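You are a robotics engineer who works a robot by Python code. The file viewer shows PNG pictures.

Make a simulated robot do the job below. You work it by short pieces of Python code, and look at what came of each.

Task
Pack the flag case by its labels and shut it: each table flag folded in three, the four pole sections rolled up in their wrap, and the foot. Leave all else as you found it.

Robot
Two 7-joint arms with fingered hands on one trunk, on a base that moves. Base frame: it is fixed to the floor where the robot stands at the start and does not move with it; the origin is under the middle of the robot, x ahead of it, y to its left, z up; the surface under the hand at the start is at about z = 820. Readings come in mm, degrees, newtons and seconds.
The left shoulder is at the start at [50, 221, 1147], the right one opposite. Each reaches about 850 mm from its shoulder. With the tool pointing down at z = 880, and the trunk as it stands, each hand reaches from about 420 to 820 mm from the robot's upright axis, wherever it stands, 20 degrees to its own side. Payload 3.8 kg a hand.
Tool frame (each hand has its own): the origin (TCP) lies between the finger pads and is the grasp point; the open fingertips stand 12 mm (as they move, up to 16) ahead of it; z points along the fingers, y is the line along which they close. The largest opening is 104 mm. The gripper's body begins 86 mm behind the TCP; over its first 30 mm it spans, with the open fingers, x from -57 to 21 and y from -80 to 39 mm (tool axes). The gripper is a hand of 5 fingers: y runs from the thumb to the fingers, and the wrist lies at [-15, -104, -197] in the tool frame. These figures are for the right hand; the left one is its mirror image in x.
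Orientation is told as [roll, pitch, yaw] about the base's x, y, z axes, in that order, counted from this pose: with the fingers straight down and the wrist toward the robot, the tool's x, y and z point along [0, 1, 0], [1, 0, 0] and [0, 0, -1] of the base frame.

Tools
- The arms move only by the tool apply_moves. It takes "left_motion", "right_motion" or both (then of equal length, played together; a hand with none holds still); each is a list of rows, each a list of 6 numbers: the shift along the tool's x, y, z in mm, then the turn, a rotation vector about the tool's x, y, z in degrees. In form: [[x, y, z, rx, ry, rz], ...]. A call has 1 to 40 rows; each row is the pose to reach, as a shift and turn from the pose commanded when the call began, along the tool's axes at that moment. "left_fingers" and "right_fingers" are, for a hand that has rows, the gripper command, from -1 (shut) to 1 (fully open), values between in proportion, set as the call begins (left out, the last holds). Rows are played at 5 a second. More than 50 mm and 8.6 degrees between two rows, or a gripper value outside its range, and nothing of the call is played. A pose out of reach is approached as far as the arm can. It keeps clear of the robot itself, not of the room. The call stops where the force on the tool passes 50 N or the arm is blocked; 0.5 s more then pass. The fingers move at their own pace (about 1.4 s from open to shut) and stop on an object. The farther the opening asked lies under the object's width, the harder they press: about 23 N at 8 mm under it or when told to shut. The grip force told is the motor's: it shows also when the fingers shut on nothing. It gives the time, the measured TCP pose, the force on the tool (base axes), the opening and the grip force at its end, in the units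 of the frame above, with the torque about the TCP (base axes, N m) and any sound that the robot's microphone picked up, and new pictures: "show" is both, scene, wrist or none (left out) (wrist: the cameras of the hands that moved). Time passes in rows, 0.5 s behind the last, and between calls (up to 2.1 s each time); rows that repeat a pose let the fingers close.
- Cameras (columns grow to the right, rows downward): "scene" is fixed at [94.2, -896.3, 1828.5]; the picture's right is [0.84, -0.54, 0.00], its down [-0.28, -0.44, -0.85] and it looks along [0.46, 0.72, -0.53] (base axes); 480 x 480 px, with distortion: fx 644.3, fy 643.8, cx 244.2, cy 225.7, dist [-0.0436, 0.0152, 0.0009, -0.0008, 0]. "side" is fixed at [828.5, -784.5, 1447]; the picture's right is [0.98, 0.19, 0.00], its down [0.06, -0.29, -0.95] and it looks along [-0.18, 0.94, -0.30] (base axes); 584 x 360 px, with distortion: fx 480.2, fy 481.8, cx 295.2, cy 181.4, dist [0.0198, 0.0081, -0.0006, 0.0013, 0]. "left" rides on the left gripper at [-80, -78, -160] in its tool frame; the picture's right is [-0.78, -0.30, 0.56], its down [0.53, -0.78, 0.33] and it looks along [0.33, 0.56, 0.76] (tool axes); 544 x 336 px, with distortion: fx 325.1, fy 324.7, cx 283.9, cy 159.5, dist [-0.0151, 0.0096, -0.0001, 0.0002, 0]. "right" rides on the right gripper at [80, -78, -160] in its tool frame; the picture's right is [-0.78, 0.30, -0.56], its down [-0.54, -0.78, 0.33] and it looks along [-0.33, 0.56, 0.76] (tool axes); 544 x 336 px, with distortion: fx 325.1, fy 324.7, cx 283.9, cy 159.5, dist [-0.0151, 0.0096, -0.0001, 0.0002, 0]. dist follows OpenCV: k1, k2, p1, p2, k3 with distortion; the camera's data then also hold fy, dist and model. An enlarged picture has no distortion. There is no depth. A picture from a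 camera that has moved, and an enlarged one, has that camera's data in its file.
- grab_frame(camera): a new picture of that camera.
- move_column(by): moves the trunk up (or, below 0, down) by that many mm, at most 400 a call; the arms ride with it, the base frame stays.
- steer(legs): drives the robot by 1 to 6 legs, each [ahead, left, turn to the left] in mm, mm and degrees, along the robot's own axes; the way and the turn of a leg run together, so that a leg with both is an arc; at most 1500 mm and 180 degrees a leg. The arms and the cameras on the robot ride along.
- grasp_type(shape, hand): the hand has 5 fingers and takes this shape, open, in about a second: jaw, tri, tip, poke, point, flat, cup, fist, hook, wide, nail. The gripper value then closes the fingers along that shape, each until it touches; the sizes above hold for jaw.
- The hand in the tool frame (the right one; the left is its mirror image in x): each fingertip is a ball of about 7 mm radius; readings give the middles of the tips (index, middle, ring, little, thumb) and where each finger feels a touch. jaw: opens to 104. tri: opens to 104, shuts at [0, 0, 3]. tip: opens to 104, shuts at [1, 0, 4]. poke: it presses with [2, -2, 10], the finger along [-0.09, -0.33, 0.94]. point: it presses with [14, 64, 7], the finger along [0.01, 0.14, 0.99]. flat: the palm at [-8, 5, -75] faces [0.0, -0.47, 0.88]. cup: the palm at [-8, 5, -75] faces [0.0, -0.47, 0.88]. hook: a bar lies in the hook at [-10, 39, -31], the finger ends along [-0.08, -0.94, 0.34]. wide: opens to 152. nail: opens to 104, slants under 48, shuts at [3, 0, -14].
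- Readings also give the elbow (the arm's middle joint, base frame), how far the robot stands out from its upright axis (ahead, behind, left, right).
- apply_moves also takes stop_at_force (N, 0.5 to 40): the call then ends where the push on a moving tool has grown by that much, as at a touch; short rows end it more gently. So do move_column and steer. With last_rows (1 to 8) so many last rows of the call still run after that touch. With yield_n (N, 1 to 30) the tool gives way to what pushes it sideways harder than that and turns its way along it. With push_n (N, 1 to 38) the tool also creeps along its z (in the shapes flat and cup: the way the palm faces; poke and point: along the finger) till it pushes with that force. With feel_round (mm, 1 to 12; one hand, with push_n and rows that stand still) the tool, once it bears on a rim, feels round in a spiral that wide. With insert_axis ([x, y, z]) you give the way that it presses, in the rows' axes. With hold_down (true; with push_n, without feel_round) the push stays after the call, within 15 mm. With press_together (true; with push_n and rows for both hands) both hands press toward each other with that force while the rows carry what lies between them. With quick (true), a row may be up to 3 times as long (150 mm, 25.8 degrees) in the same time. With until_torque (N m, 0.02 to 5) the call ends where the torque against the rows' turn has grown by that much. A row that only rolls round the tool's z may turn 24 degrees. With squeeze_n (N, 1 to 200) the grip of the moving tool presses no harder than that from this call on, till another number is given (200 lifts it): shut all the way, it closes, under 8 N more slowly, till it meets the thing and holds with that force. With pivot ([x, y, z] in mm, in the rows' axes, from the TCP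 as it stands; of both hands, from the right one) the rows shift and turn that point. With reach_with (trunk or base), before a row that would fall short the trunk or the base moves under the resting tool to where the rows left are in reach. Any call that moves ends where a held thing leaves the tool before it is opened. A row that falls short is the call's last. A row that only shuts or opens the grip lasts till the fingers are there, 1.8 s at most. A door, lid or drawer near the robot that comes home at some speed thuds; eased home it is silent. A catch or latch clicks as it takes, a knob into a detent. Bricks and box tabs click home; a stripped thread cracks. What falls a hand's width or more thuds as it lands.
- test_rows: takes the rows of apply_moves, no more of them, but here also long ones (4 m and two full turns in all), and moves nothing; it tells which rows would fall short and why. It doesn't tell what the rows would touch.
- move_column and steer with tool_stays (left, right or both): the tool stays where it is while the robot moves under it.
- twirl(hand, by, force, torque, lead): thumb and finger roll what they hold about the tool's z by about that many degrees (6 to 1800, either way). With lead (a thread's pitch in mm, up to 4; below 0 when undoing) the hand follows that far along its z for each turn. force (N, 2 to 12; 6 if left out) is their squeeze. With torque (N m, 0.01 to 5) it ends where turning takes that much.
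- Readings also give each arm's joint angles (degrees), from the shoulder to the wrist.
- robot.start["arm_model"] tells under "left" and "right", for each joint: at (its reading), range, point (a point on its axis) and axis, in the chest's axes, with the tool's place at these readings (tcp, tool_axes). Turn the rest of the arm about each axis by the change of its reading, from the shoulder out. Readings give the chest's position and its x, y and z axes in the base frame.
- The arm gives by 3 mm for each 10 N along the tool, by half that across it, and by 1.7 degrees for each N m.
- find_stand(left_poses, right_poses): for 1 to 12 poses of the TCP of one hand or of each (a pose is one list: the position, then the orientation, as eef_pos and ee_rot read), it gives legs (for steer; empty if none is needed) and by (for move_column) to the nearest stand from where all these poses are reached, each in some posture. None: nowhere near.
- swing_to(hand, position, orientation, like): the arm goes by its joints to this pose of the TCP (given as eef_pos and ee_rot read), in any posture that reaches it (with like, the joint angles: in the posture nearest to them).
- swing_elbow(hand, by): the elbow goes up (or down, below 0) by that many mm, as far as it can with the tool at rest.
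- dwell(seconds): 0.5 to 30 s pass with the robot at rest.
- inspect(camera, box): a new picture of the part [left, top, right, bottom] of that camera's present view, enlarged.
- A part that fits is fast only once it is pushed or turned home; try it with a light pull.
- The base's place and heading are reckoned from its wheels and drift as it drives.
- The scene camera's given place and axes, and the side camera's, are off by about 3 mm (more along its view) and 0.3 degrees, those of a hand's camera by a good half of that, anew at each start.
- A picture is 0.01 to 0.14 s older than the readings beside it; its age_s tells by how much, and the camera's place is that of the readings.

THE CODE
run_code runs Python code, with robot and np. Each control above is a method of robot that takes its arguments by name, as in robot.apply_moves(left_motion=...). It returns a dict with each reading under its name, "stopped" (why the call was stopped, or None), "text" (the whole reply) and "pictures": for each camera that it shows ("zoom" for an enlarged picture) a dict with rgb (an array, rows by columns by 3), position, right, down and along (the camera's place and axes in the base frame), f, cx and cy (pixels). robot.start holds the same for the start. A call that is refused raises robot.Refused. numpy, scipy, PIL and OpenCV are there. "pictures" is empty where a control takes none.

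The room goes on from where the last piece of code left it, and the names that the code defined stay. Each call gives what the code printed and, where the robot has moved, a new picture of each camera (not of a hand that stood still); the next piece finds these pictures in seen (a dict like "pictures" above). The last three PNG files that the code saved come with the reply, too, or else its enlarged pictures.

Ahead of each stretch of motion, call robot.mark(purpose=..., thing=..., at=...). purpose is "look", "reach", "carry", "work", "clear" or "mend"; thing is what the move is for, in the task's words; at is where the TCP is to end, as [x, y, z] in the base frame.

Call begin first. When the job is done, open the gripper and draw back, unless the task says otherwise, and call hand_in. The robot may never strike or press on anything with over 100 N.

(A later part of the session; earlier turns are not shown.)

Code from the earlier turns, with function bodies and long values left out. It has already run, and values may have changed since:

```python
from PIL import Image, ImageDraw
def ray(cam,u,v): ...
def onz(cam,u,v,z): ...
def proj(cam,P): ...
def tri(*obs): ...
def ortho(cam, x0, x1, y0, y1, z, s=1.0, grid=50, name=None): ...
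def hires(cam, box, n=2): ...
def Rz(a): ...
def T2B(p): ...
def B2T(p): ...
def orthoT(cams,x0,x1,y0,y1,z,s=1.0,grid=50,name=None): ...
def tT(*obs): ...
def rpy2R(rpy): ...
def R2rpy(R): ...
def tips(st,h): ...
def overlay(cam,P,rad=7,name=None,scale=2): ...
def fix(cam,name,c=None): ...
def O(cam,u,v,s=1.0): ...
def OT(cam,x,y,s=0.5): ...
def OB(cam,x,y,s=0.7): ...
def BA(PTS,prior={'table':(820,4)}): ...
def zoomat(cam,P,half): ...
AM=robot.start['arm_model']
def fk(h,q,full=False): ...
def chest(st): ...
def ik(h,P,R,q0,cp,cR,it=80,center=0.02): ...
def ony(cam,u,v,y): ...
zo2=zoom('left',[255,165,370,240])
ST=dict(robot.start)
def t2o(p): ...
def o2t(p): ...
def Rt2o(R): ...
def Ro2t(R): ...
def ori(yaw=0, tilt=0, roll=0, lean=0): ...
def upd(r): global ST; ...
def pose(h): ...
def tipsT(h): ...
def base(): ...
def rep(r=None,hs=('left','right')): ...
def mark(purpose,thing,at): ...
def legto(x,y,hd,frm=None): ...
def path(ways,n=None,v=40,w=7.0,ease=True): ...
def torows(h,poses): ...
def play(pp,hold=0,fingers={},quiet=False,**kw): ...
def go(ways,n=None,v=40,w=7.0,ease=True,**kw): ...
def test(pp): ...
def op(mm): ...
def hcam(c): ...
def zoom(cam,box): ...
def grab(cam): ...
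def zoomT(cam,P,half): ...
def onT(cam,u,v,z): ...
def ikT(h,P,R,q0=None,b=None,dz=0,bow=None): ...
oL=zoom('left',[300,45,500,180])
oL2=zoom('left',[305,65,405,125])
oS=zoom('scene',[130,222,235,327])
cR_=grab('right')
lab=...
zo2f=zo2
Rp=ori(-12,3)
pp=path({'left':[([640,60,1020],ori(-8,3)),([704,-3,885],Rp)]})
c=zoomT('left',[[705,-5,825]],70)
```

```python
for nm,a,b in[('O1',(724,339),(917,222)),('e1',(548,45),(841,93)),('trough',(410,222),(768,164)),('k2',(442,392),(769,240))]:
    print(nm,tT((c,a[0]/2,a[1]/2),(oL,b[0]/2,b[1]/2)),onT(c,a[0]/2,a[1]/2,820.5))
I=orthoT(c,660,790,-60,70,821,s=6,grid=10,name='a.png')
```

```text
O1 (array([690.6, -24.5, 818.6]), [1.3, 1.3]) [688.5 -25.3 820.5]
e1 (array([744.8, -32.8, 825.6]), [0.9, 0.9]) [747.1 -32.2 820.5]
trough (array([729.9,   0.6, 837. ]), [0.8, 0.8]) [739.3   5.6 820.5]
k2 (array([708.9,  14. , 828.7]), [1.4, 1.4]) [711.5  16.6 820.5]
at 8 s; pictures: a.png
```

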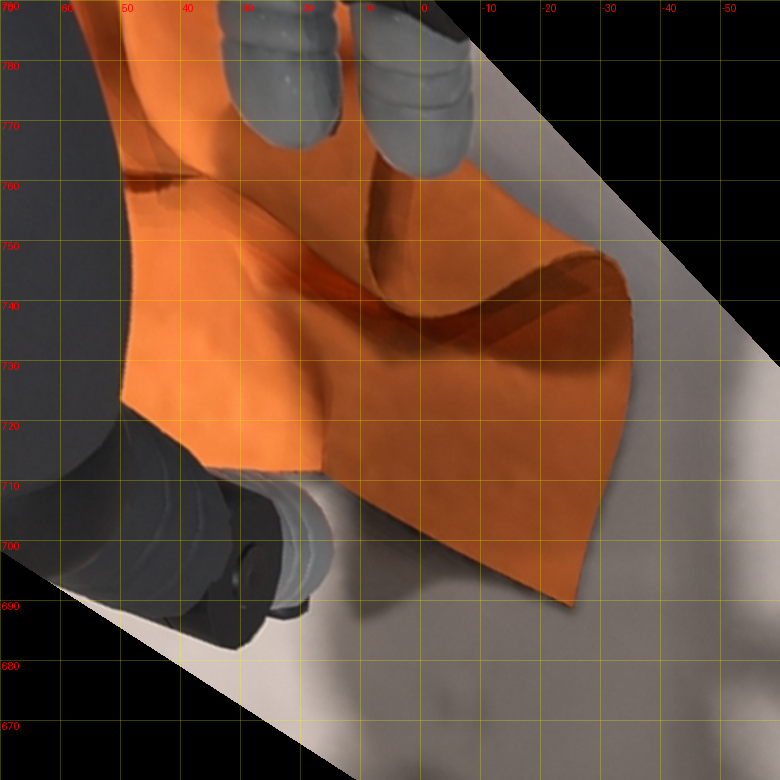

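```python
Rp=ori(8,2)
go({'left':[([695,-17,850],Rp),([695,-17,835],Rp)]},quiet=True)
Z6=[0,0,0,0,0,0]
def still(hs,n,fingers={},quiet=False,**kw):
    a={h+'_motion':[Z6]*n for h in hs}
    for h,f in fingers.items(): a[h+'_fingers']=float(f)
    r=upd(robot.apply_moves(**a,**kw))
    if not quiet or r['stopped']: rep(r,hs)
    return r
still(['left'],3,push_n=4)
print(tipsT('left'))
c1=zoomT('left',[[700,-15,825]],60)
Image.fromarray(c1['rgb']).save('a.png')
still(['left'],4,fingers={'left':-1},push_n=4)
print(tipsT('left'))
c2=zoomT('left',[[700,-15,825]],60)
Image.fromarray(c2['rgb']).resize((1088,672),Image.BICUBIC).save('b.png')
```

```text
| left_mean force: [0.21, -0.06, 0.65]
  | left_touch: [-, -, -, -, [-4.3, -30.6, 12.0]]
  | right_mean force: [-0.11, 0.02, 0.21]
  | left joints allow a turn about the tool's z of: [80.0, -20.0]
left P [695.7 -17.7 833.2] rpy [-0.1 -2.2  7.7] F [0.8, -0.6, 2.5] w 41.0 g 0.0 q [100, -4, -89, 50, 50, -71, 69]
base [-5.2 56.2 -0.1] chest [  39.1   60.1 1067.7] bow 14.4 t 10.3
[[723.9 -21.6 830.1]
 [722.3  -5.3 830.7]
 [683.4   6.1 888.8]
 [680.5  17.1 894.1]
 [668.  -21.9 829.2]]
  | left_mean force: [-1.06, -0.74, 3.58]
  | right_mean force: [0.21, 0.03, -0.04]
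  | left joints allow a turn about the tool's z of: [80.0, -20.0]
left P [695.5 -16.  832. ] rpy [ 0.1 -2.1  7.6] F [-1.5, -0.3, 2.0] w 0.0 g 23.0 q [100, -4, -89, 50, 50, -71, 69]
base [-5.2 56.2 -0.1] chest [  39.2   60.1 1067.6] bow 14.5 t 13.2
[[696.6 -25.9 829. ]
 [693.4  -6.8 828.9]
 [683.2   7.8 891.1]
 [680.9  18.4 896.2]
 [693.6 -16.5 828.8]]
at 13 s; pictures: scene, left, side, a.png, b.png
```

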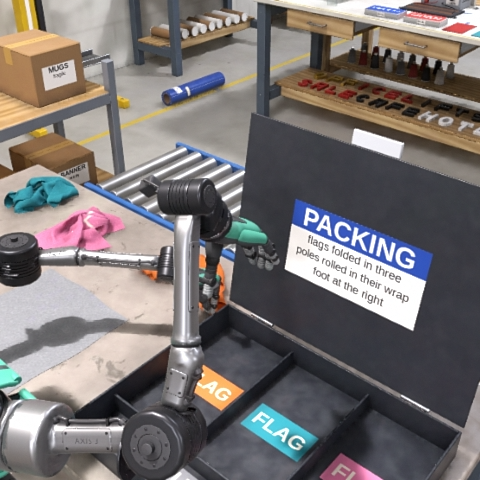

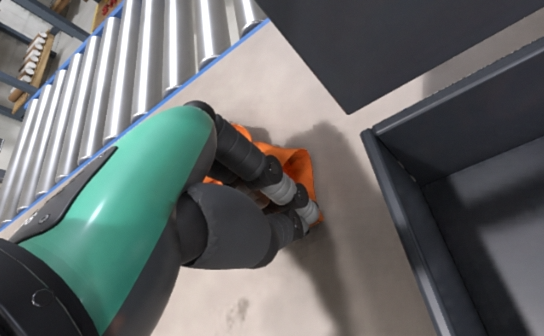

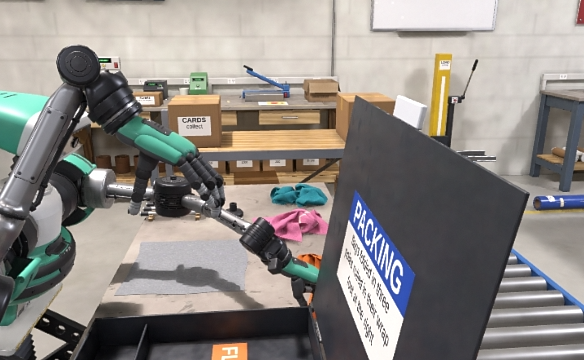

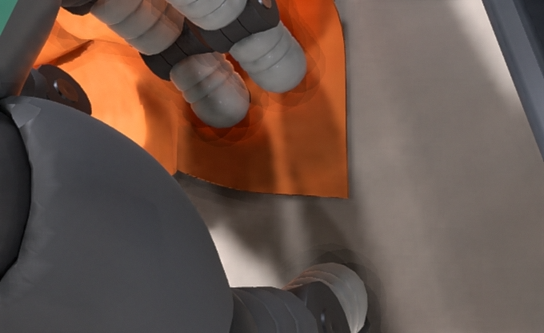

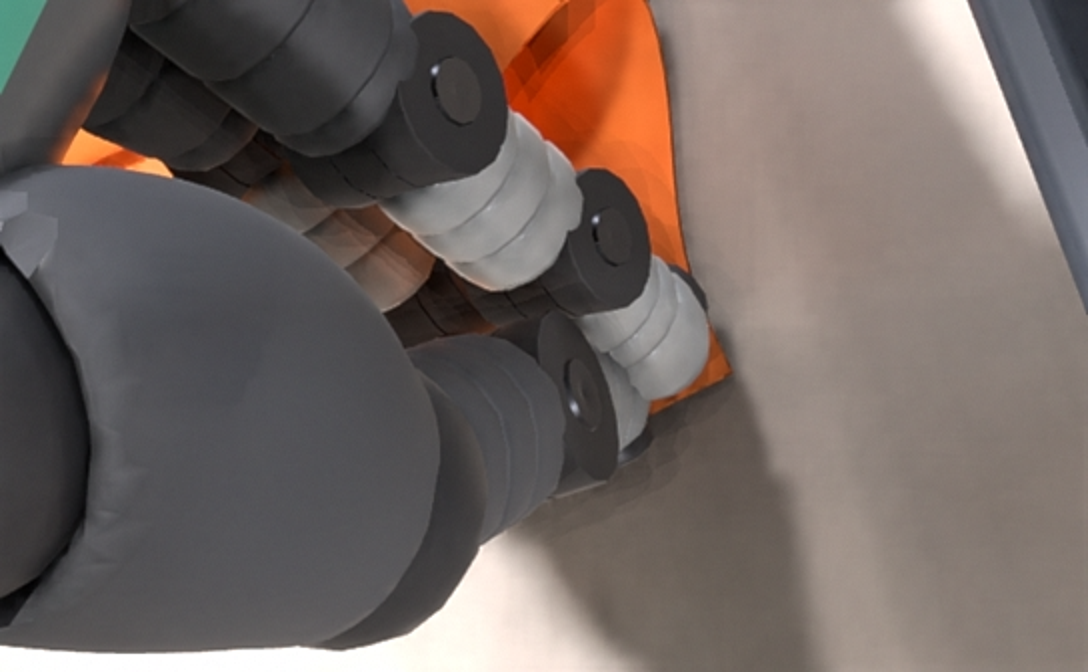

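```python
mark('carry','orange flag',[695,-12,865])
go({'left':[([695,-14,862],pose('left')[1])]},n=3)
c2=zoomT('left',[[700,-15,840]],60)
Image.fromarray(c2['rgb']).resize((1088,672),Image.BICUBIC).save('b.png')
```

```text
| left joints allow a turn about the tool's z of: [80.0, -20.0]
left P [694.4 -14.8 861.6] rpy [ 0.  -2.1  7.7] F [0.4, -0.1, 1.5] w 0.0 g 23.2 q [103, -3, -87, 52, 51, -74, 67]
base [-5.2 56.2 -0.1] chest [  39.5   60.1 1067.6] bow 14.5 t 14.6
at 15 s; pictures: scene, left, side, b.png
```

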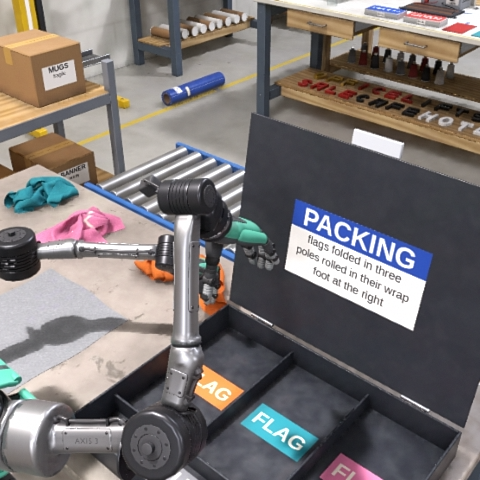

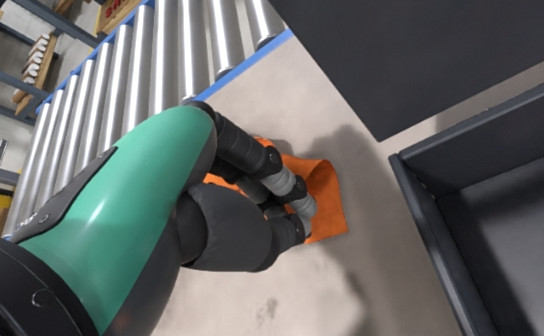

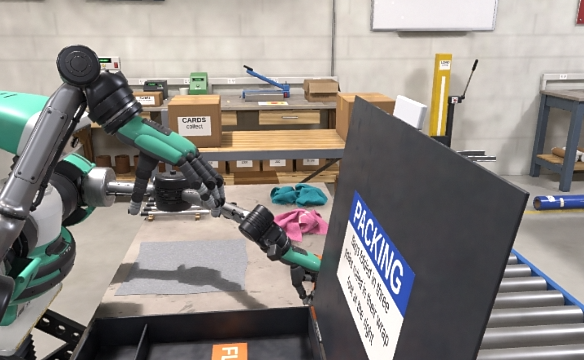

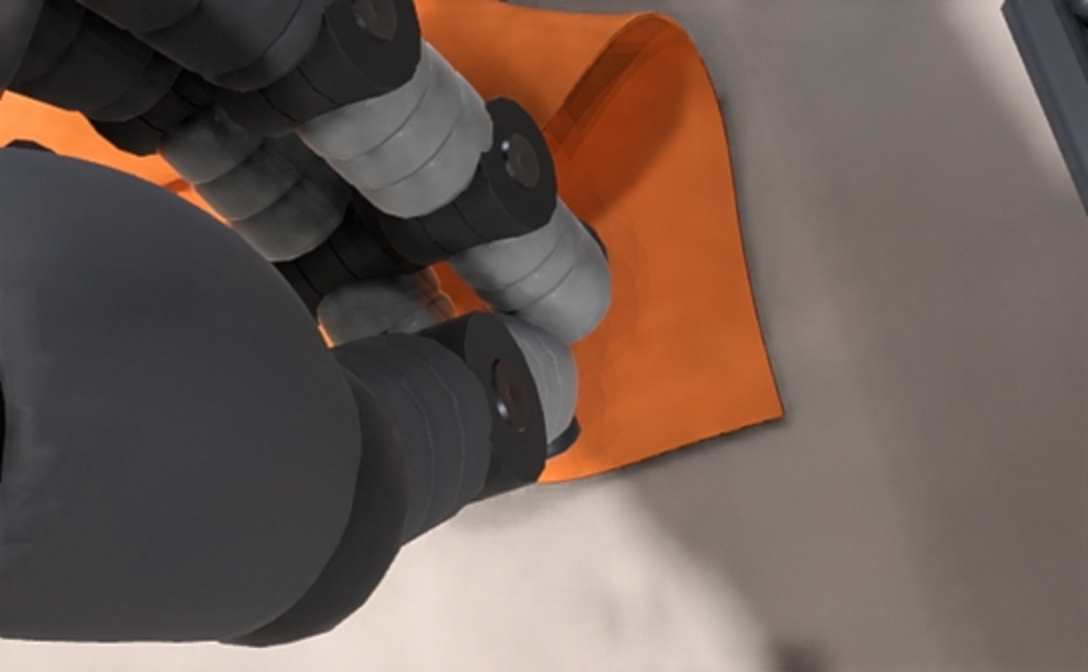

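```python
print('corner now',onT(c2,784/2,416/2,821),onT(c2,545/2,483/2,821))
mark('mend','orange flag',[700,-16,831])
Rp=ori(8,-1.5)
go({'left':[([698,-15,858],Rp),([700,-15,846],Rp),([700,-15,833],Rp)]},n=6,fingers={'left':op(28)},quiet=True)
still(['left'],3,push_n=7)
print(tipsT('left'))
c1=zoomT('left',[[700,-15,825]],60)
Image.fromarray(c1['rgb']).resize((1088,672),Image.BICUBIC).save('b.png')
```

```text
corner now [687.4 -33.2 821. ] [690.2  -0.3 821. ]
  | left_mean force: [0.88, 0.11, 5.09]
  | right_mean force: [-0.2, 0.19, -0.14]
  | left joints allow a turn about the tool's z of: [70.0, -20.0]
left P [701.6 -14.4 833.4] rpy [-0.1  0.7  8. ] F [0.7, -0.3, 6.6] w 27.0 g 0.1 q [100, -7, -86, 43, 52, -71, 64]
base [-5.2 56.2 -0.1] chest [  37.8   59.1 1066.9] bow 14.4 t 17.1
[[723.4 -20.1 829.6]
 [721.6  -2.1 828.6]
 [691.6   9.1 889.4]
 [688.9  21.1 894.8]
 [680.  -17.5 830.6]]
at 17 s; pictures: scene, left, side, b.png
```

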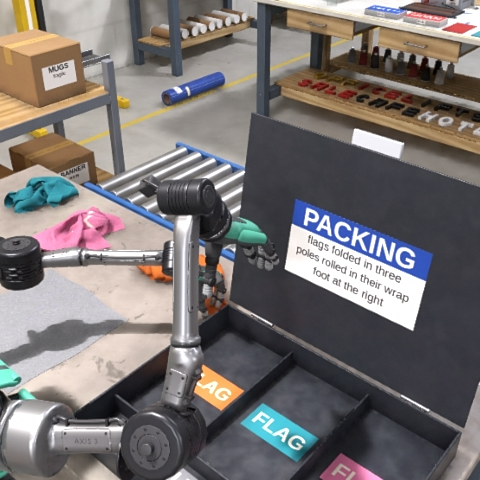

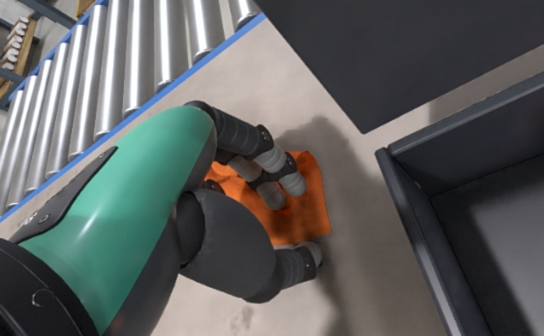

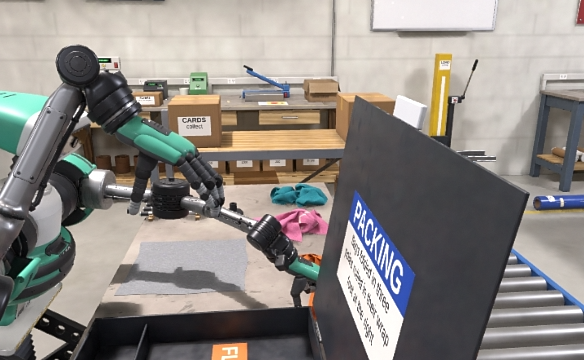

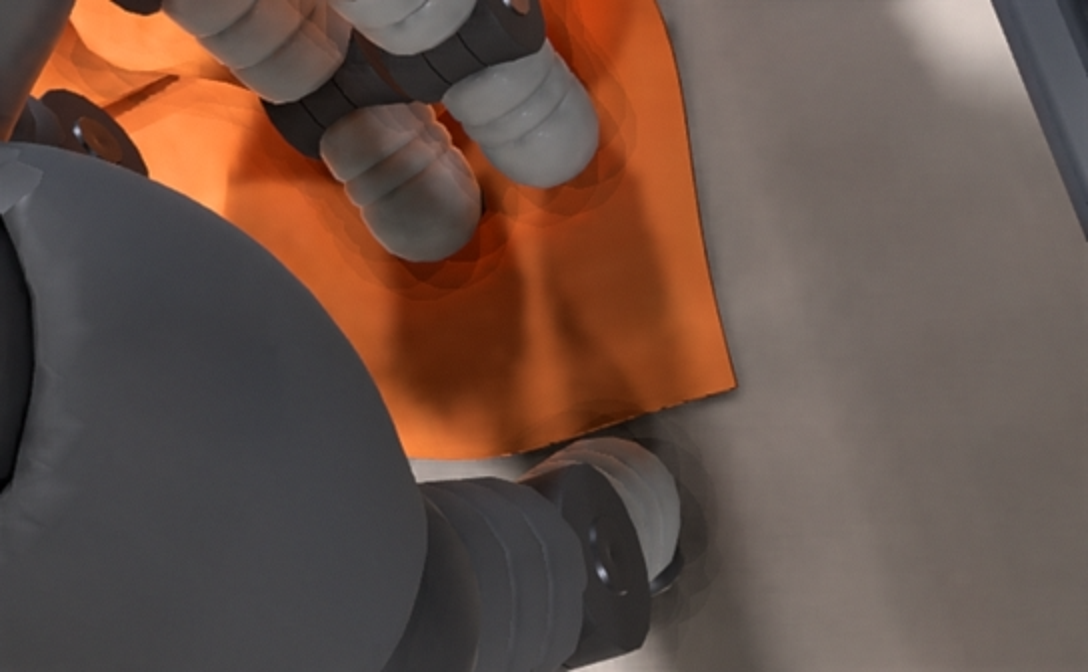

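```python
r=upd(robot.apply_moves(left_motion=[[0,0,0,-1.5,0,0]]*2,push_n=9));rep(r,['left']);print(tipsT('left'))
still(['left'],3,fingers={'left':-1},push_n=9)
print(tipsT('left'))
c2=zoomT('left',[[700,-15,825]],60)
Image.fromarray(c2['rgb']).resize((1088,672),Image.BICUBIC).save('b.png')
```

```text
| left_touch: [-, -, -, -, [-3.0, -24.7, 12.6]]
  | left joints allow a turn about the tool's z of: [70.0, -20.0]
left P [700.  -14.9 832.5] rpy [-0.3 -0.2  8. ] F [0.4, -0.8, 10.2] w 27.7 g 0.0 q [100, -6, -87, 45, 51, -71, 65]
base [-5.2 56.2 -0.1] chest [  37.6   59.1 1067. ] bow 14.4 t 18.0
[[721.9 -20.6 829. ]
 [720.1  -2.6 828. ]
 [689.1   8.7 888.3]
 [686.4  20.7 893.7]
 [678.6 -17.7 829.1]]
  | left_mean force: [-2.26, -1.09, 9.28]
  | left_touch: [-, -, -, -, [-2.1, -12.8, 12.1]]
  | right_mean force: [-0.1, 0.2, 0.21]
  | left joints allow a turn about the tool's z of: [70.0, -20.0]
left P [699.8 -16.5 832.1] rpy [-0.2  0.   8. ] F [-2.2, -1.0, 9.6] w 0.0 g 4.7 q [100, -6, -87, 45, 51, -71, 65]
base [-5.2 56.2 -0.1] chest [  38.3   59.4 1068. ] bow 14.4 t 19.7
[[701.7 -25.7 827.9]
 [698.8  -7.8 827.2]
 [689.1   7.  888. ]
 [686.4  19.  893.4]
 [690.7 -16.8 828.1]]
at 20 s; pictures: scene, left, side, b.png
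```

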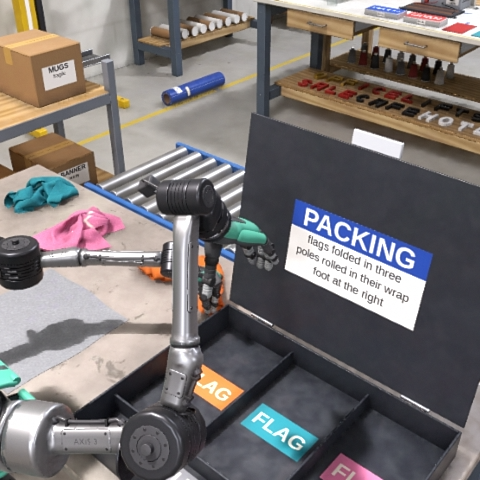

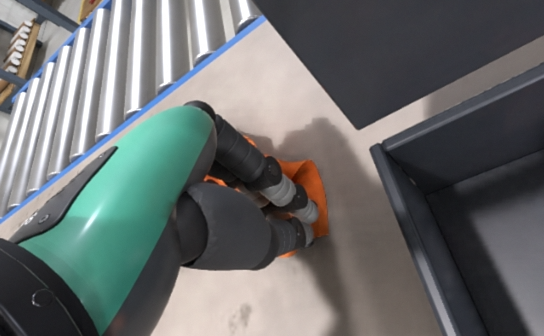

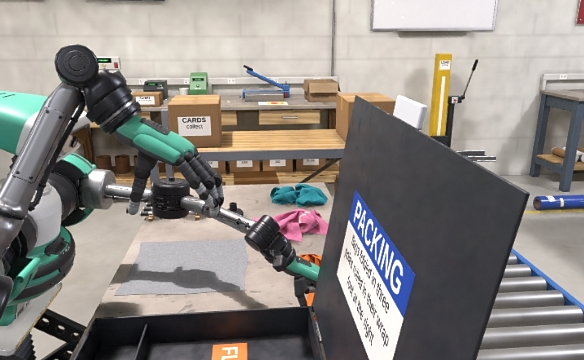

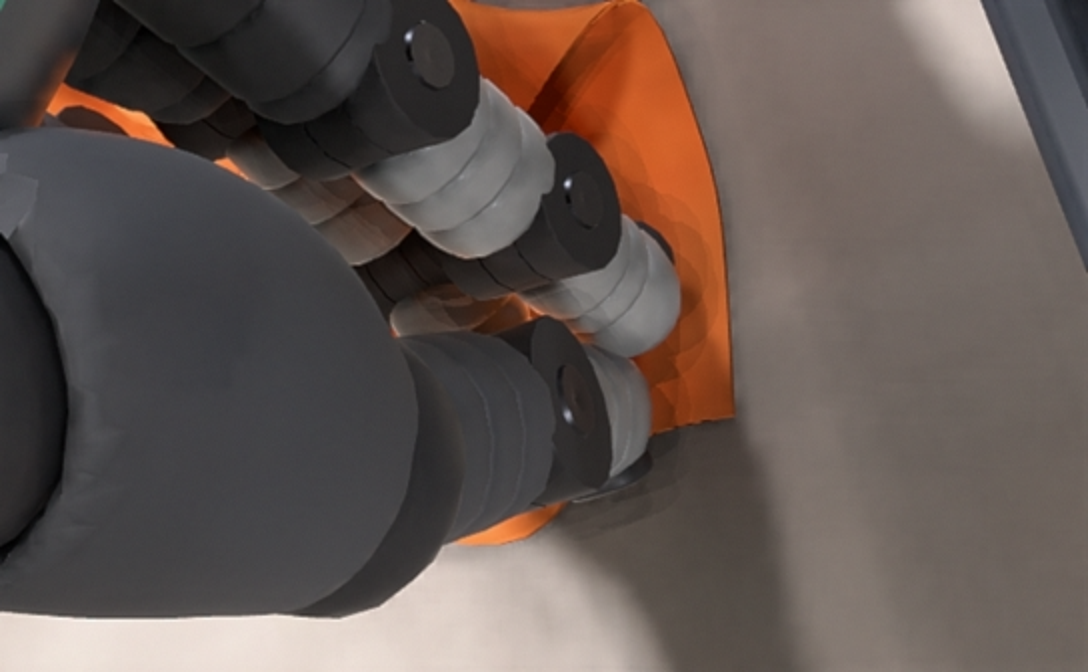

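```python
mark('carry','orange flag',[695,-12,870])
P,R=pose('left')
play({'left':[(P+[0,0,-2],R),(P+[0,0,-2],R),(P+[0,0,4],R),(P+[-2,2,18],R),(P+[-4,4,38],R)]})
print(ST['left_fingertips'])
c2=zoomT('left',[[700,-15,850]],60)
Image.fromarray(c2['rgb']).resize((1088,672),Image.BICUBIC).save('b.png')
```

```text
| left joints allow a turn about the tool's z of: [70.0, -20.0]
left P [697.  -11.  864.9] rpy [-0.1 -0.1  8.2] F [0.9, -0.7, 1.2] w 0.0 g 23.4 q [102, -4, -84, 49, 52, -75, 64]
base [-5.2 56.2 -0.1] chest [  39.8   59.7 1065.7] bow 14.5 t 21.3
[[-8.8, 2.8, 4.5], [9.5, 1.9, 3.9], [25.5, -5.0, -64.5], [36.5, -6.9, -69.0], [-0.7, -4.4, 3.9]]
at 21 s; pictures: scene, left, side, b.png
```

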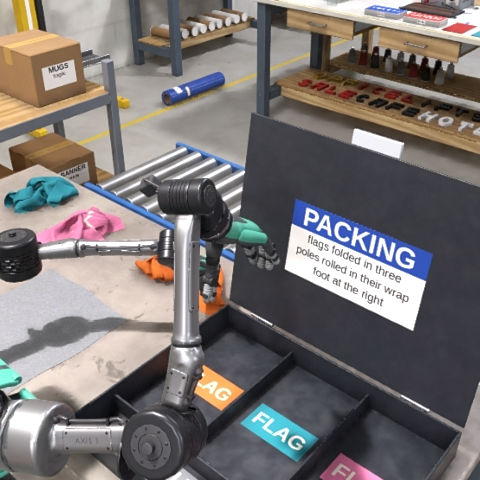

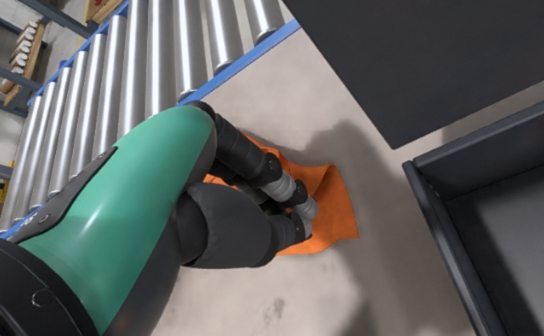

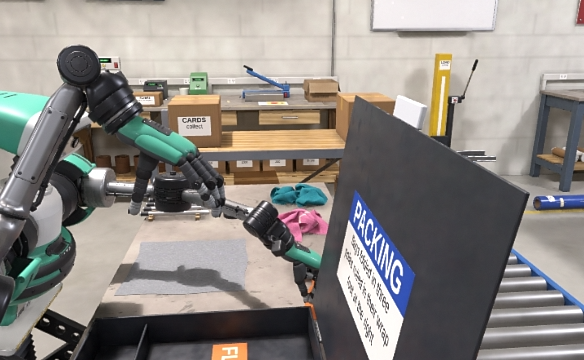

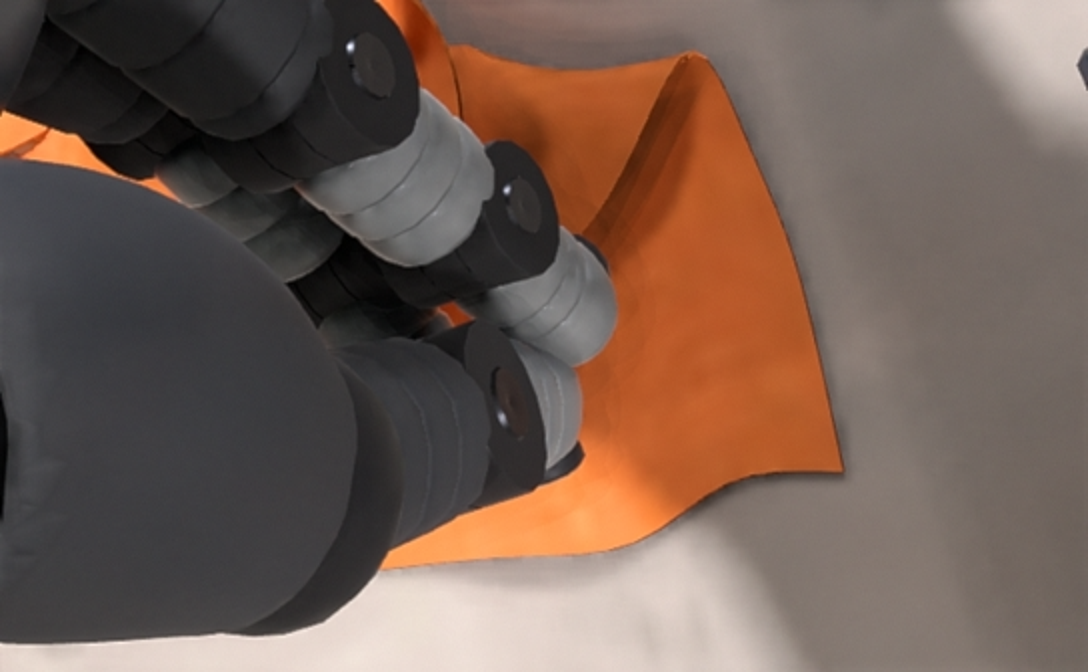

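```python
c3=zoomT('left',[[700,0,830]],90)
I=orthoT(c3,650,790,-70,90,821,s=6,grid=10,name='a.png')
s1=zoomT('scene',[[720,20,830]],40)
Image.fromarray(s1['rgb']).resize((960,960),Image.BICUBIC).save('b.png')
```

```text
at 25 s; pictures: a.png, b.png
```

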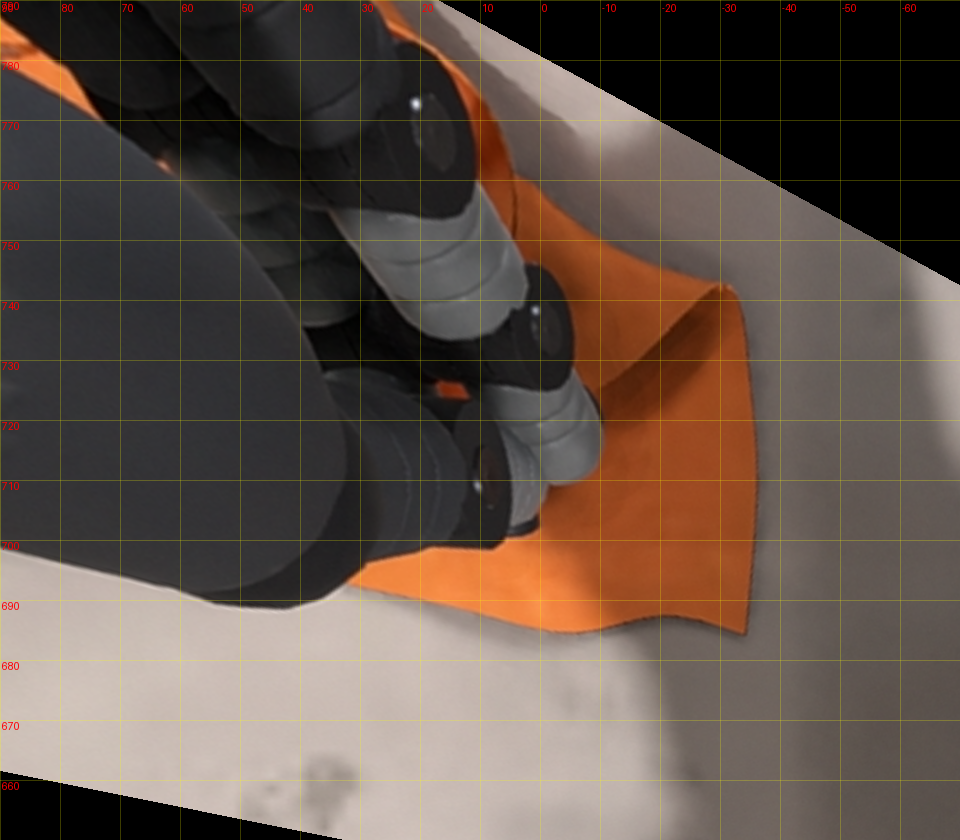

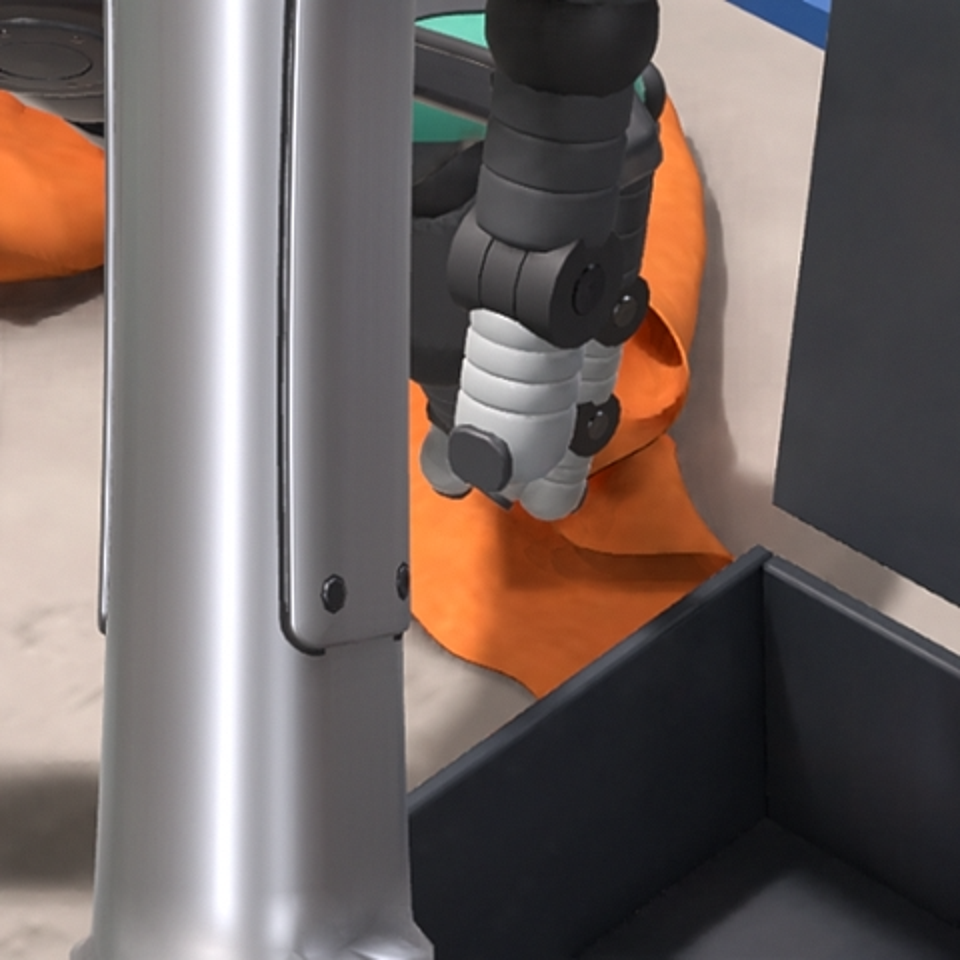

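```python
def ikm(h,P,R,b=None,dz=0,n=12,seed=0):
    rng=np.array(AM[h]['range']);g=np.random.default_rng(seed);out=[]
    q0=np.array(ST[h+'_joint angles'],float)
    for k in range(n):
        s=q0.copy()
        if k: s[4:]=g.uniform(rng[4:,0],rng[4:,1])*.8
        q,e,a,el=ikT(h,P,R,s,b,dz)
        if e<2 and a<1 and not any(np.abs(q-o).max()<25 for o in out): out.append(q)
    return [np.round(o).astype(int).tolist() for o in out]
print('L',ikm('left',[600,200,830],ori(0)));print('R',ikm('right',[600,-88,830],ori(0)))
for b in([-5,56,0],[-5,56,15],[-5,150,0],[-5,150,10],[-5,220,0]):
    for yaw,lean in((-80,0),(-80,10),(-65,5)):
        q,e,a,el=ikT('right',[702,-2,832],ori(yaw,0,0,lean),b=b);print(b,yaw,lean,q.round(),e,a,el)
```

```text
L [[93, 47, -81, 106, 50, -73, 62], [60, 33, -40, 106, 31, -90, 42], [108, 47, -99, 106, -123, 66, -113]]
R [[103, 49, -93, 106, -125, 68, -115], [51, 22, -26, 106, 20, -95, 30], [90, 48, -78, 106, 50, -74, 60], [-45, 141, 48, 106, -112, 48, -103], [-47, 140, 50, 106, 67, -49, 76]]
[-5, 56, 0] -80 0 [ 102.  -23.  -97.    2. -120.   96.  -77.] 22.2 1.0 [ 336.3  -21.6 1043.1]
[-5, 56, 0] -80 10 [ 105.  -10. -106.   29. -113.   95.  -58.] 0.0 0.0 [ 360.7  -80.7 1052.6]
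[-5, 56, 0] -65 5 [ 108.   -4. -107.   40. -113.   91.  -68.] 0.0 0.0 [ 367.8 -112.5 1063.7]
[-5, 56, 15] -80 0 [ 111.   17. -111.   51. -102.  102.  -54.] 0.0 0.0 [ 424.  -115.9 1079.9]
[-5, 56, 15] -80 10 [ 113.   23. -112.   65. -108.   99.  -41.] 0.0 0.0 [ 423.4 -144.6 1088.4]
[-5, 56, 15] -65 5 [ 114.   26. -111.   70. -112.   95.  -55.] 0.0 0.0 [ 422.  -162.9 1088.7]
[-5, 150, 0] -80 0 [ 106.   -0. -106.   30. -110.   96.  -71.] 0.0 0.0 [ 370.5  -37.9 1057.7]
[-5, 150, 0] -80 10 [ 110.   10. -109.   53. -112.   93.  -54.] 0.0 0.0 [ 370.5  -90.  1074.8]
[-5, 150, 0] -65 5 [ 111.   14. -108.   58. -114.   89.  -67.] 0.0 0.0 [ 368.1 -109.5 1078. ]
[-5, 150, 10] -80 0 [ 112.   23. -110.   57. -106.   99.  -59.] 0.0 0.0 [ 404.5  -90.8 1081.5]
[-5, 150, 10] -80 10 [ 113.   29. -111.   70. -113.   96.  -47.] 0.0 0.0 [ 398.1 -120.8 1085.9]
[-5, 150, 10] -65 5 [ 113.   33. -109.   74. -116.   92.  -61.] 0.0 0.0 [ 393.5 -137.7 1083.9]
[-5, 220, 0] -80 0 [ 109.   13. -107.   43. -110.   95.  -70.] 0.0 0.0 [ 369.6  -33.2 1067.9]
[-5, 220, 0] -80 10 [ 111.   21. -109.   60. -115.   91.  -56.] 0.0 0.0 [ 360.8  -74.7 1077.5]
[-5, 220, 0] -65 5 [ 111.   24. -107.   65. -117.   87.  -70.] 0.0 0.0 [ 355.6  -91.8 1077.7]
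at 25 s; pictures: none, as the robot has not moved
```

```python
mark('mend','orange flag',[705,2,831])
rep(upd(robot.grasp_type(shape='tip',hand='right')),['right']);print(ST['right_fingertips'])
Rr=ori(-80,-0.5,0,9)
pp=path({'left':[([660,90,960],ori(0,8)),([590,300,1050],ori(-15,15)),([560,380,1060],ori(-20,20))],
         'right':[([490,-270,1170],ori(-15,0,0,3)),([610,-90,1010],ori(-62,0,0,8)),([698,1,880],Rr)]})
test(pp)
play(pp,fingers={'left':op(50),'right':op(44)})
print(ST['right_fingertips'],tipsT('right'))
c=zoomT('right',[[705,0,830]],80)
overlay(c,T2B(tipsT('right')),name='a.png')
orthoT(c,650,790,-70,90,821,s=6,grid=10,name='b.png')
```

```text
right P [ 463.  -311.3 1203.7] rpy [-0.3  0.  -0.1] F [-0.4, 0.0, 0.8] w 103.4 g 0.1 q [122, 64, -48, 92, -98, 115, -157]
base [-5.2 56.2 -0.1] chest [  39.7   59.9 1065.7] bow 14.5 t 26.3
[[1.0, 57.9, 3.3], [-8.5, -3.2, -46.4], [-25.0, -8.1, -50.7], [-36.7, -9.2, -56.5], [-0.1, -59.6, 1.7]]
every row is in reach
left fingertips at the last pose, as now bent (base frame): [[436.0, 511.0, 1058.0], [431.0, 530.0, 1058.0], [406.0, 549.0, 1117.0], [403.0, 560.0, 1122.0], [434.0, 519.0, 1060.0]]
right fingertips at the last pose, as now bent (base frame): [[694.0, 147.0, 880.0], [652.0, 194.0, 926.0], [635.0, 192.0, 928.0], [624.0, 186.0, 934.0], [642.0, 251.0, 879.0]]
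  | left joints allow a turn about the tool's z of: [160.0, -180.0]
  | right joints allow a turn about the tool's z of: [0.0, -120.0]
left P [ 560.8  380.  1060.5] rpy [  0.2 -20.2 -19.8] F [-0.4, -0.5, -0.2] w 49.9 g 0.0 q [106, 84, -65, 111, 91, -58, 10]
right P [697.   3. 881.] rpy [  8.8  -0.6 -79.8] F [0.2, 0.2, 0.7] w 44.0 g 0.2 q [109, -10, -101, 29, -115, 100, -61]
base [-5.2 56.2 -0.1] chest [  39.7   60.1 1065.9] bow 14.5 t 31.0
[[1.0, 29.3, 4.1], [-7.8, -4.4, -46.5], [-24.9, -7.3, -56.5], [-37.5, -7.5, -61.2], [0.2, -30.0, 3.1]] [[703.7 -25.6 877.4]
 [681.5   5.2 925.7]
 [662.8   4.8 932.9]
 [649.8   2.7 935.7]
 [692.3  32.6 877.7]]
at 31 s; pictures: scene, right, left, side, a.png, b.png
```

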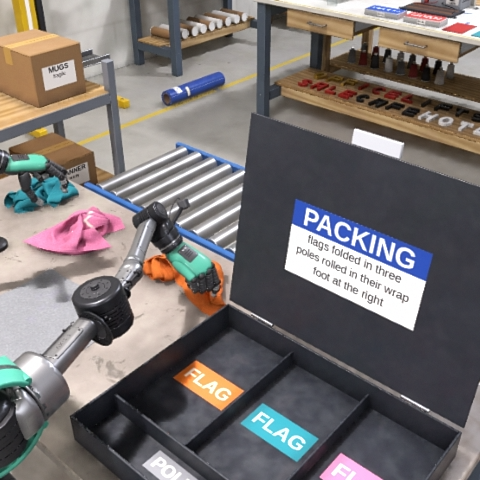

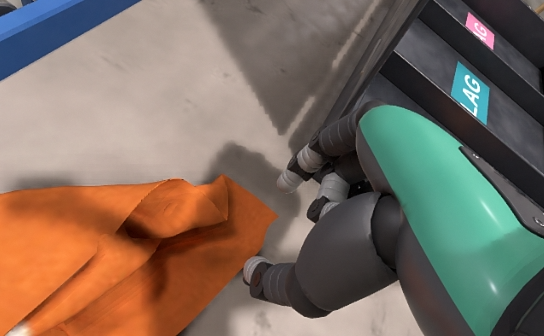

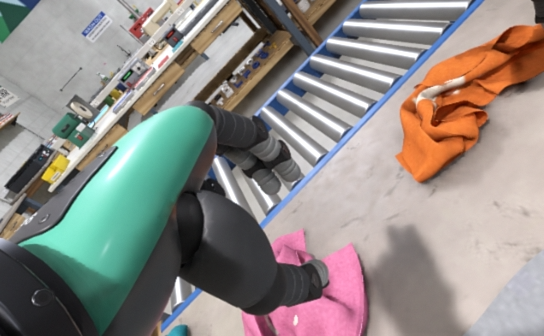

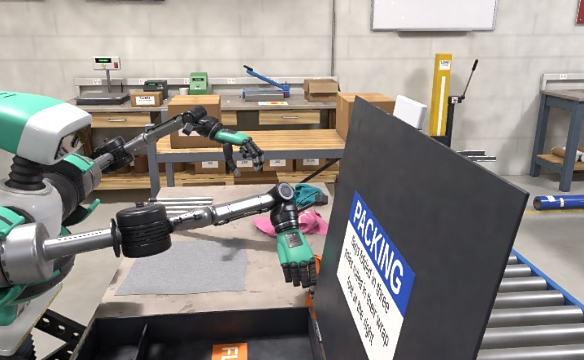

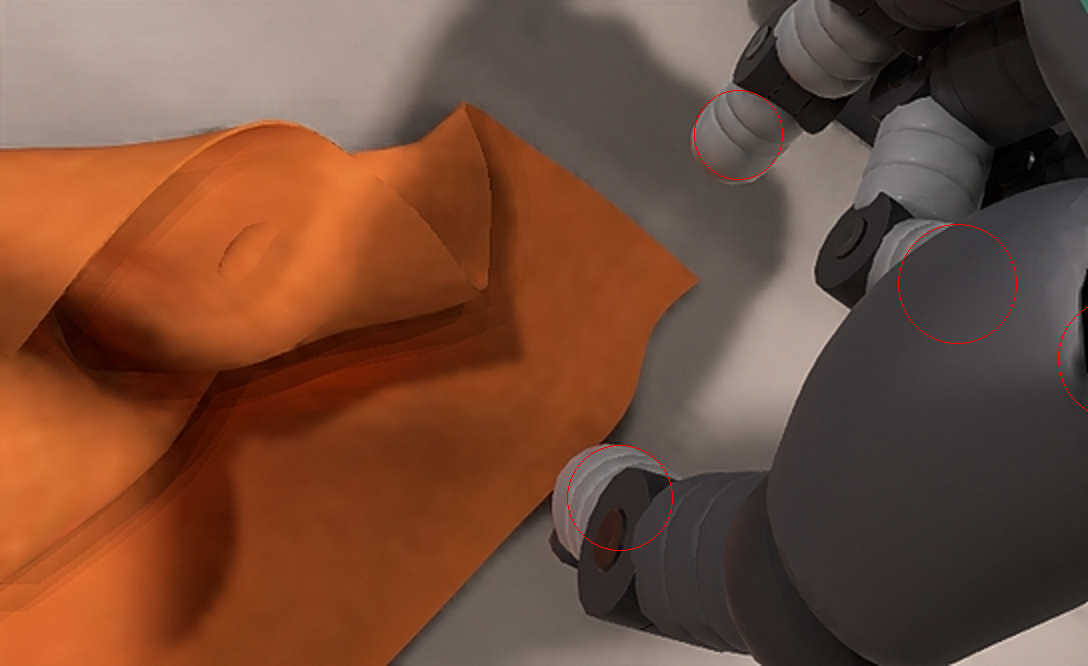

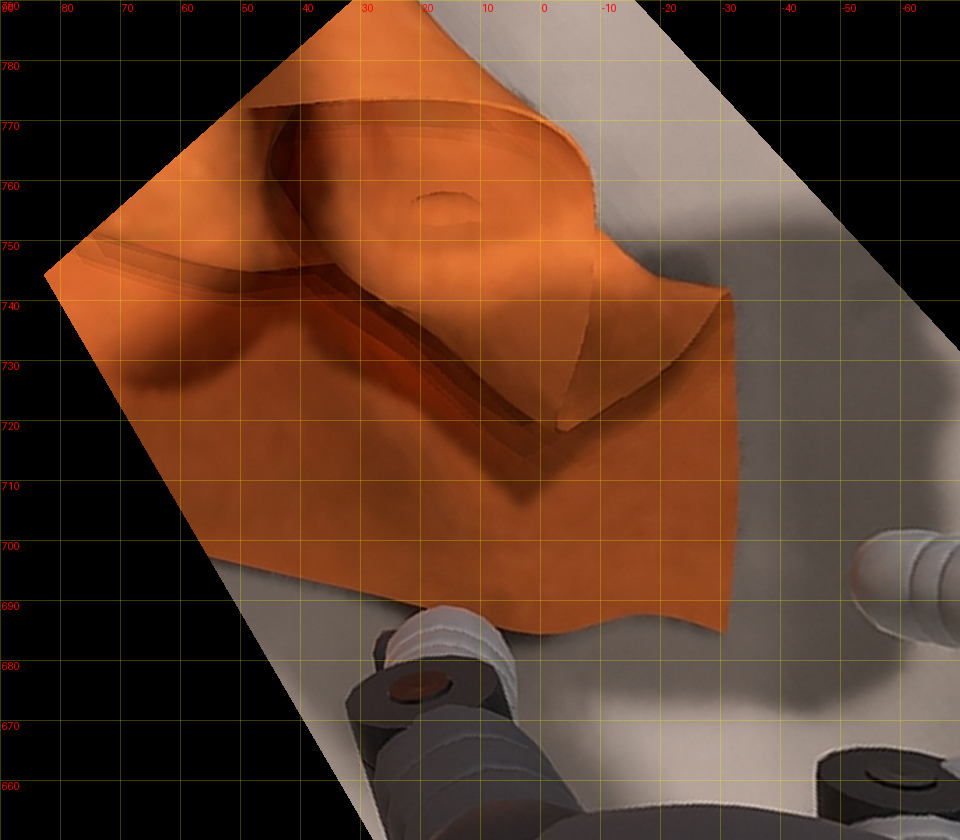

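```python
Rr=ori(-83,-0.3,0,11)
go({'right':[([703,5,850],Rr),([704,5,834],Rr)]},quiet=True)
still(['right'],3,push_n=7);print(tipsT('right')[[0,4]],ST['right_wrist_torque'])
c1=zoomT('right',[[705,5,825]],60);Image.fromarray(c1['rgb']).save('a.png')
still(['right'],5,fingers={'right':-1},push_n=7)
print(tipsT('right')[[0,4]],ST['right_wrist_torque'])
c2=zoomT('right',[[705,5,825]],60)
Image.fromarray(c2['rgb']).resize((1088,672),Image.BICUBIC).save('b.png')
```

```text
| left_mean force: [0.18, -0.11, 0.19]
  | right_mean force: [-0.43, 0.42, 2.84]
  | right_touch: [-, -, -, -, [-5.3, -32.4, 11.0]]
  | right hand out of reach, approached as far as the arm can: row 2 (row 2: the arm is stretched; short by 0.0 mm and 0.0 degrees)
  | right joints allow a turn about the tool's z of: [0.0, 0.0]
right P [704.5   4.  831.2] rpy [ 11.1  -0.9 -83.2] F [-0.3, 0.4, 6.8] w 44.1 g 0.0 q [102, -19, -99, 12, -121, 93, -62]
base [-5.2 56.2 -0.1] chest [  38.4   60.4 1067.2] bow 14.4 t 33.0
[[709.8 -24.9 827.8]
 [703.2  33.8 828. ]] [0.16, 0.1, -0.01]
  | left_mean force: [-0.13, 0.1, 0.04]
  | right_mean force: [-0.85, 2.21, 6.71]
  | right_touch: [-, -, -, -, [-4.9, -18.0, 11.9]]
  | right joints allow a turn about the tool's z of: [0.0, 0.0]
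right P [704.6   6.3 834.6] rpy [ 11.2  -0.9 -83.2] F [-0.7, 1.5, 6.7] w 2.7 g 0.0 q [102, -19, -99, 12, -121, 93, -62]
base [-5.2 56.2 -0.1] chest [  38.4   60.7 1067.1] bow 14.4 t 34.7
[[707.5   3.8 830.7]
 [704.5  21.8 830. ]] [0.12, 0.05, -0.02]
at 35 s; pictures: scene, right, side, a.png, b.png
```

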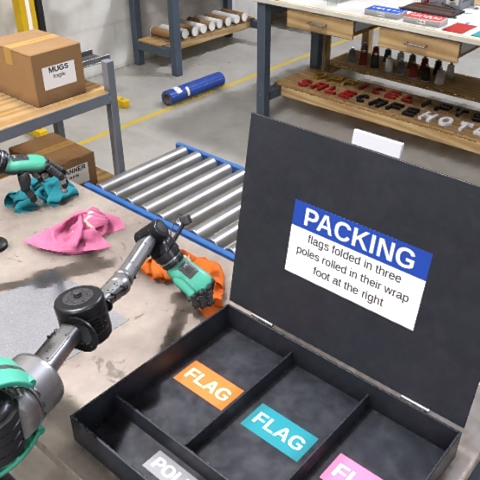

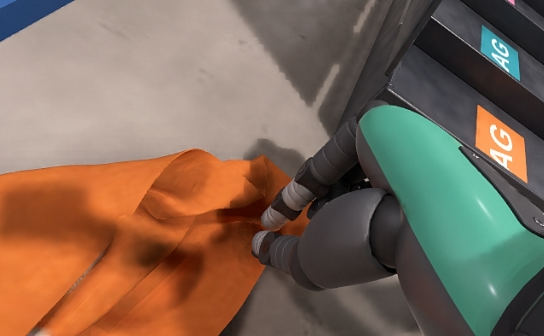

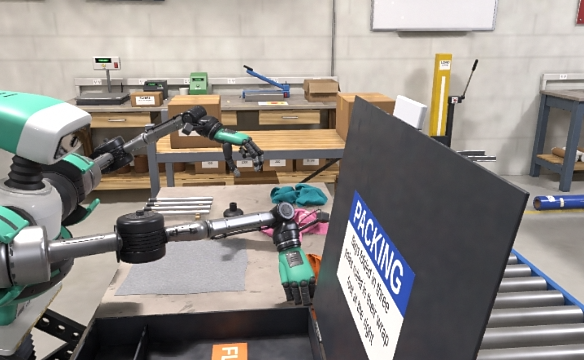

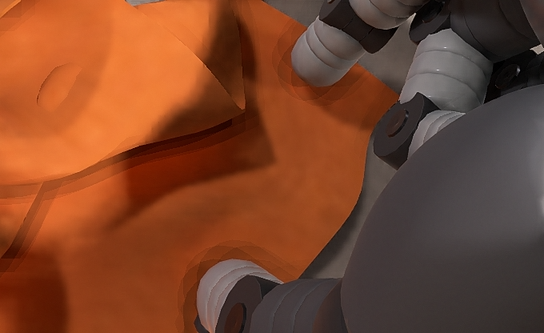

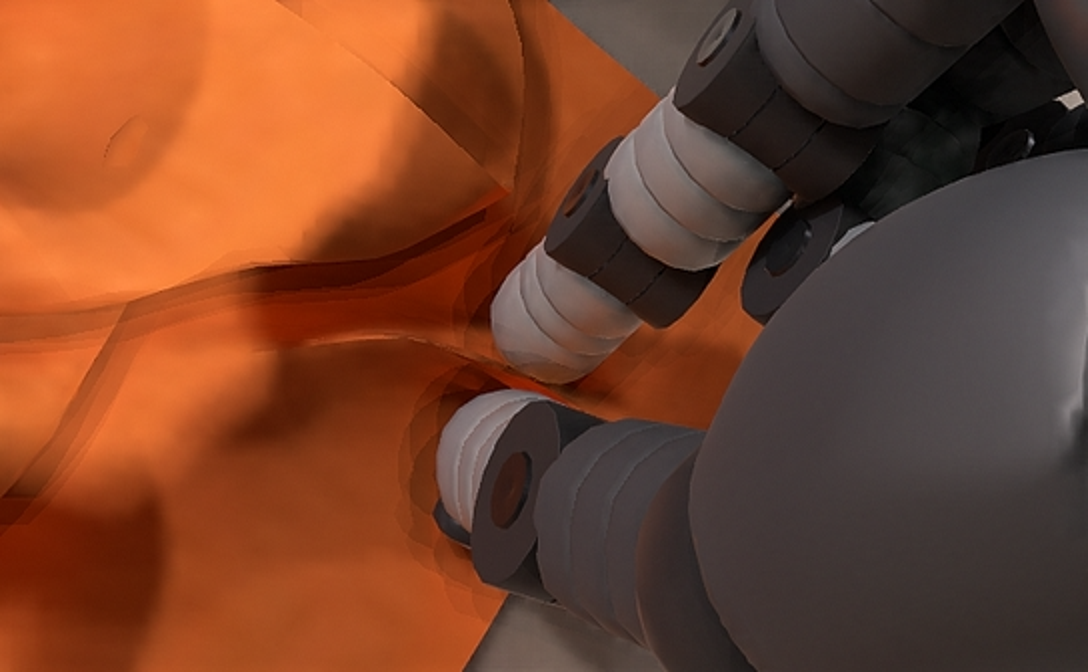

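```python
mark('carry','orange flag',[695,15,870])
P,R=pose('right')
play({'right':[(P+[0,0,-1],R),(P+[0,0,0],R),(P+[0,0,0],R),(P+[-2,2,6],R),(P+[-6,5,18],R),(P+[-10,8,36],R)]})
print(ST['right_fingertips'])
c2=zoomT('right',[[700,10,860]],60)
Image.fromarray(c2['rgb']).resize((1088,672),Image.BICUBIC).save('b.png')
```

```text
| right joints allow a turn about the tool's z of: [0.0, -120.0]
right P [694.6  12.9 863.7] rpy [ 11.   -1.1 -83.2] F [0.6, -0.2, -0.2] w 0.0 g 22.7 q [106, -12, -95, 28, -123, 101, -57]
base [-5.3 56.3 -0.1] chest [  39.5   60.6 1066.1] bow 14.5 t 36.7
[[4.3, -10.3, -1.4], [-9.0, -1.5, -56.7], [-25.2, -6.3, -64.0], [-36.3, -8.1, -70.0], [-7.9, 4.7, -0.7]]
at 37 s; pictures: scene, right, side, b.png
```

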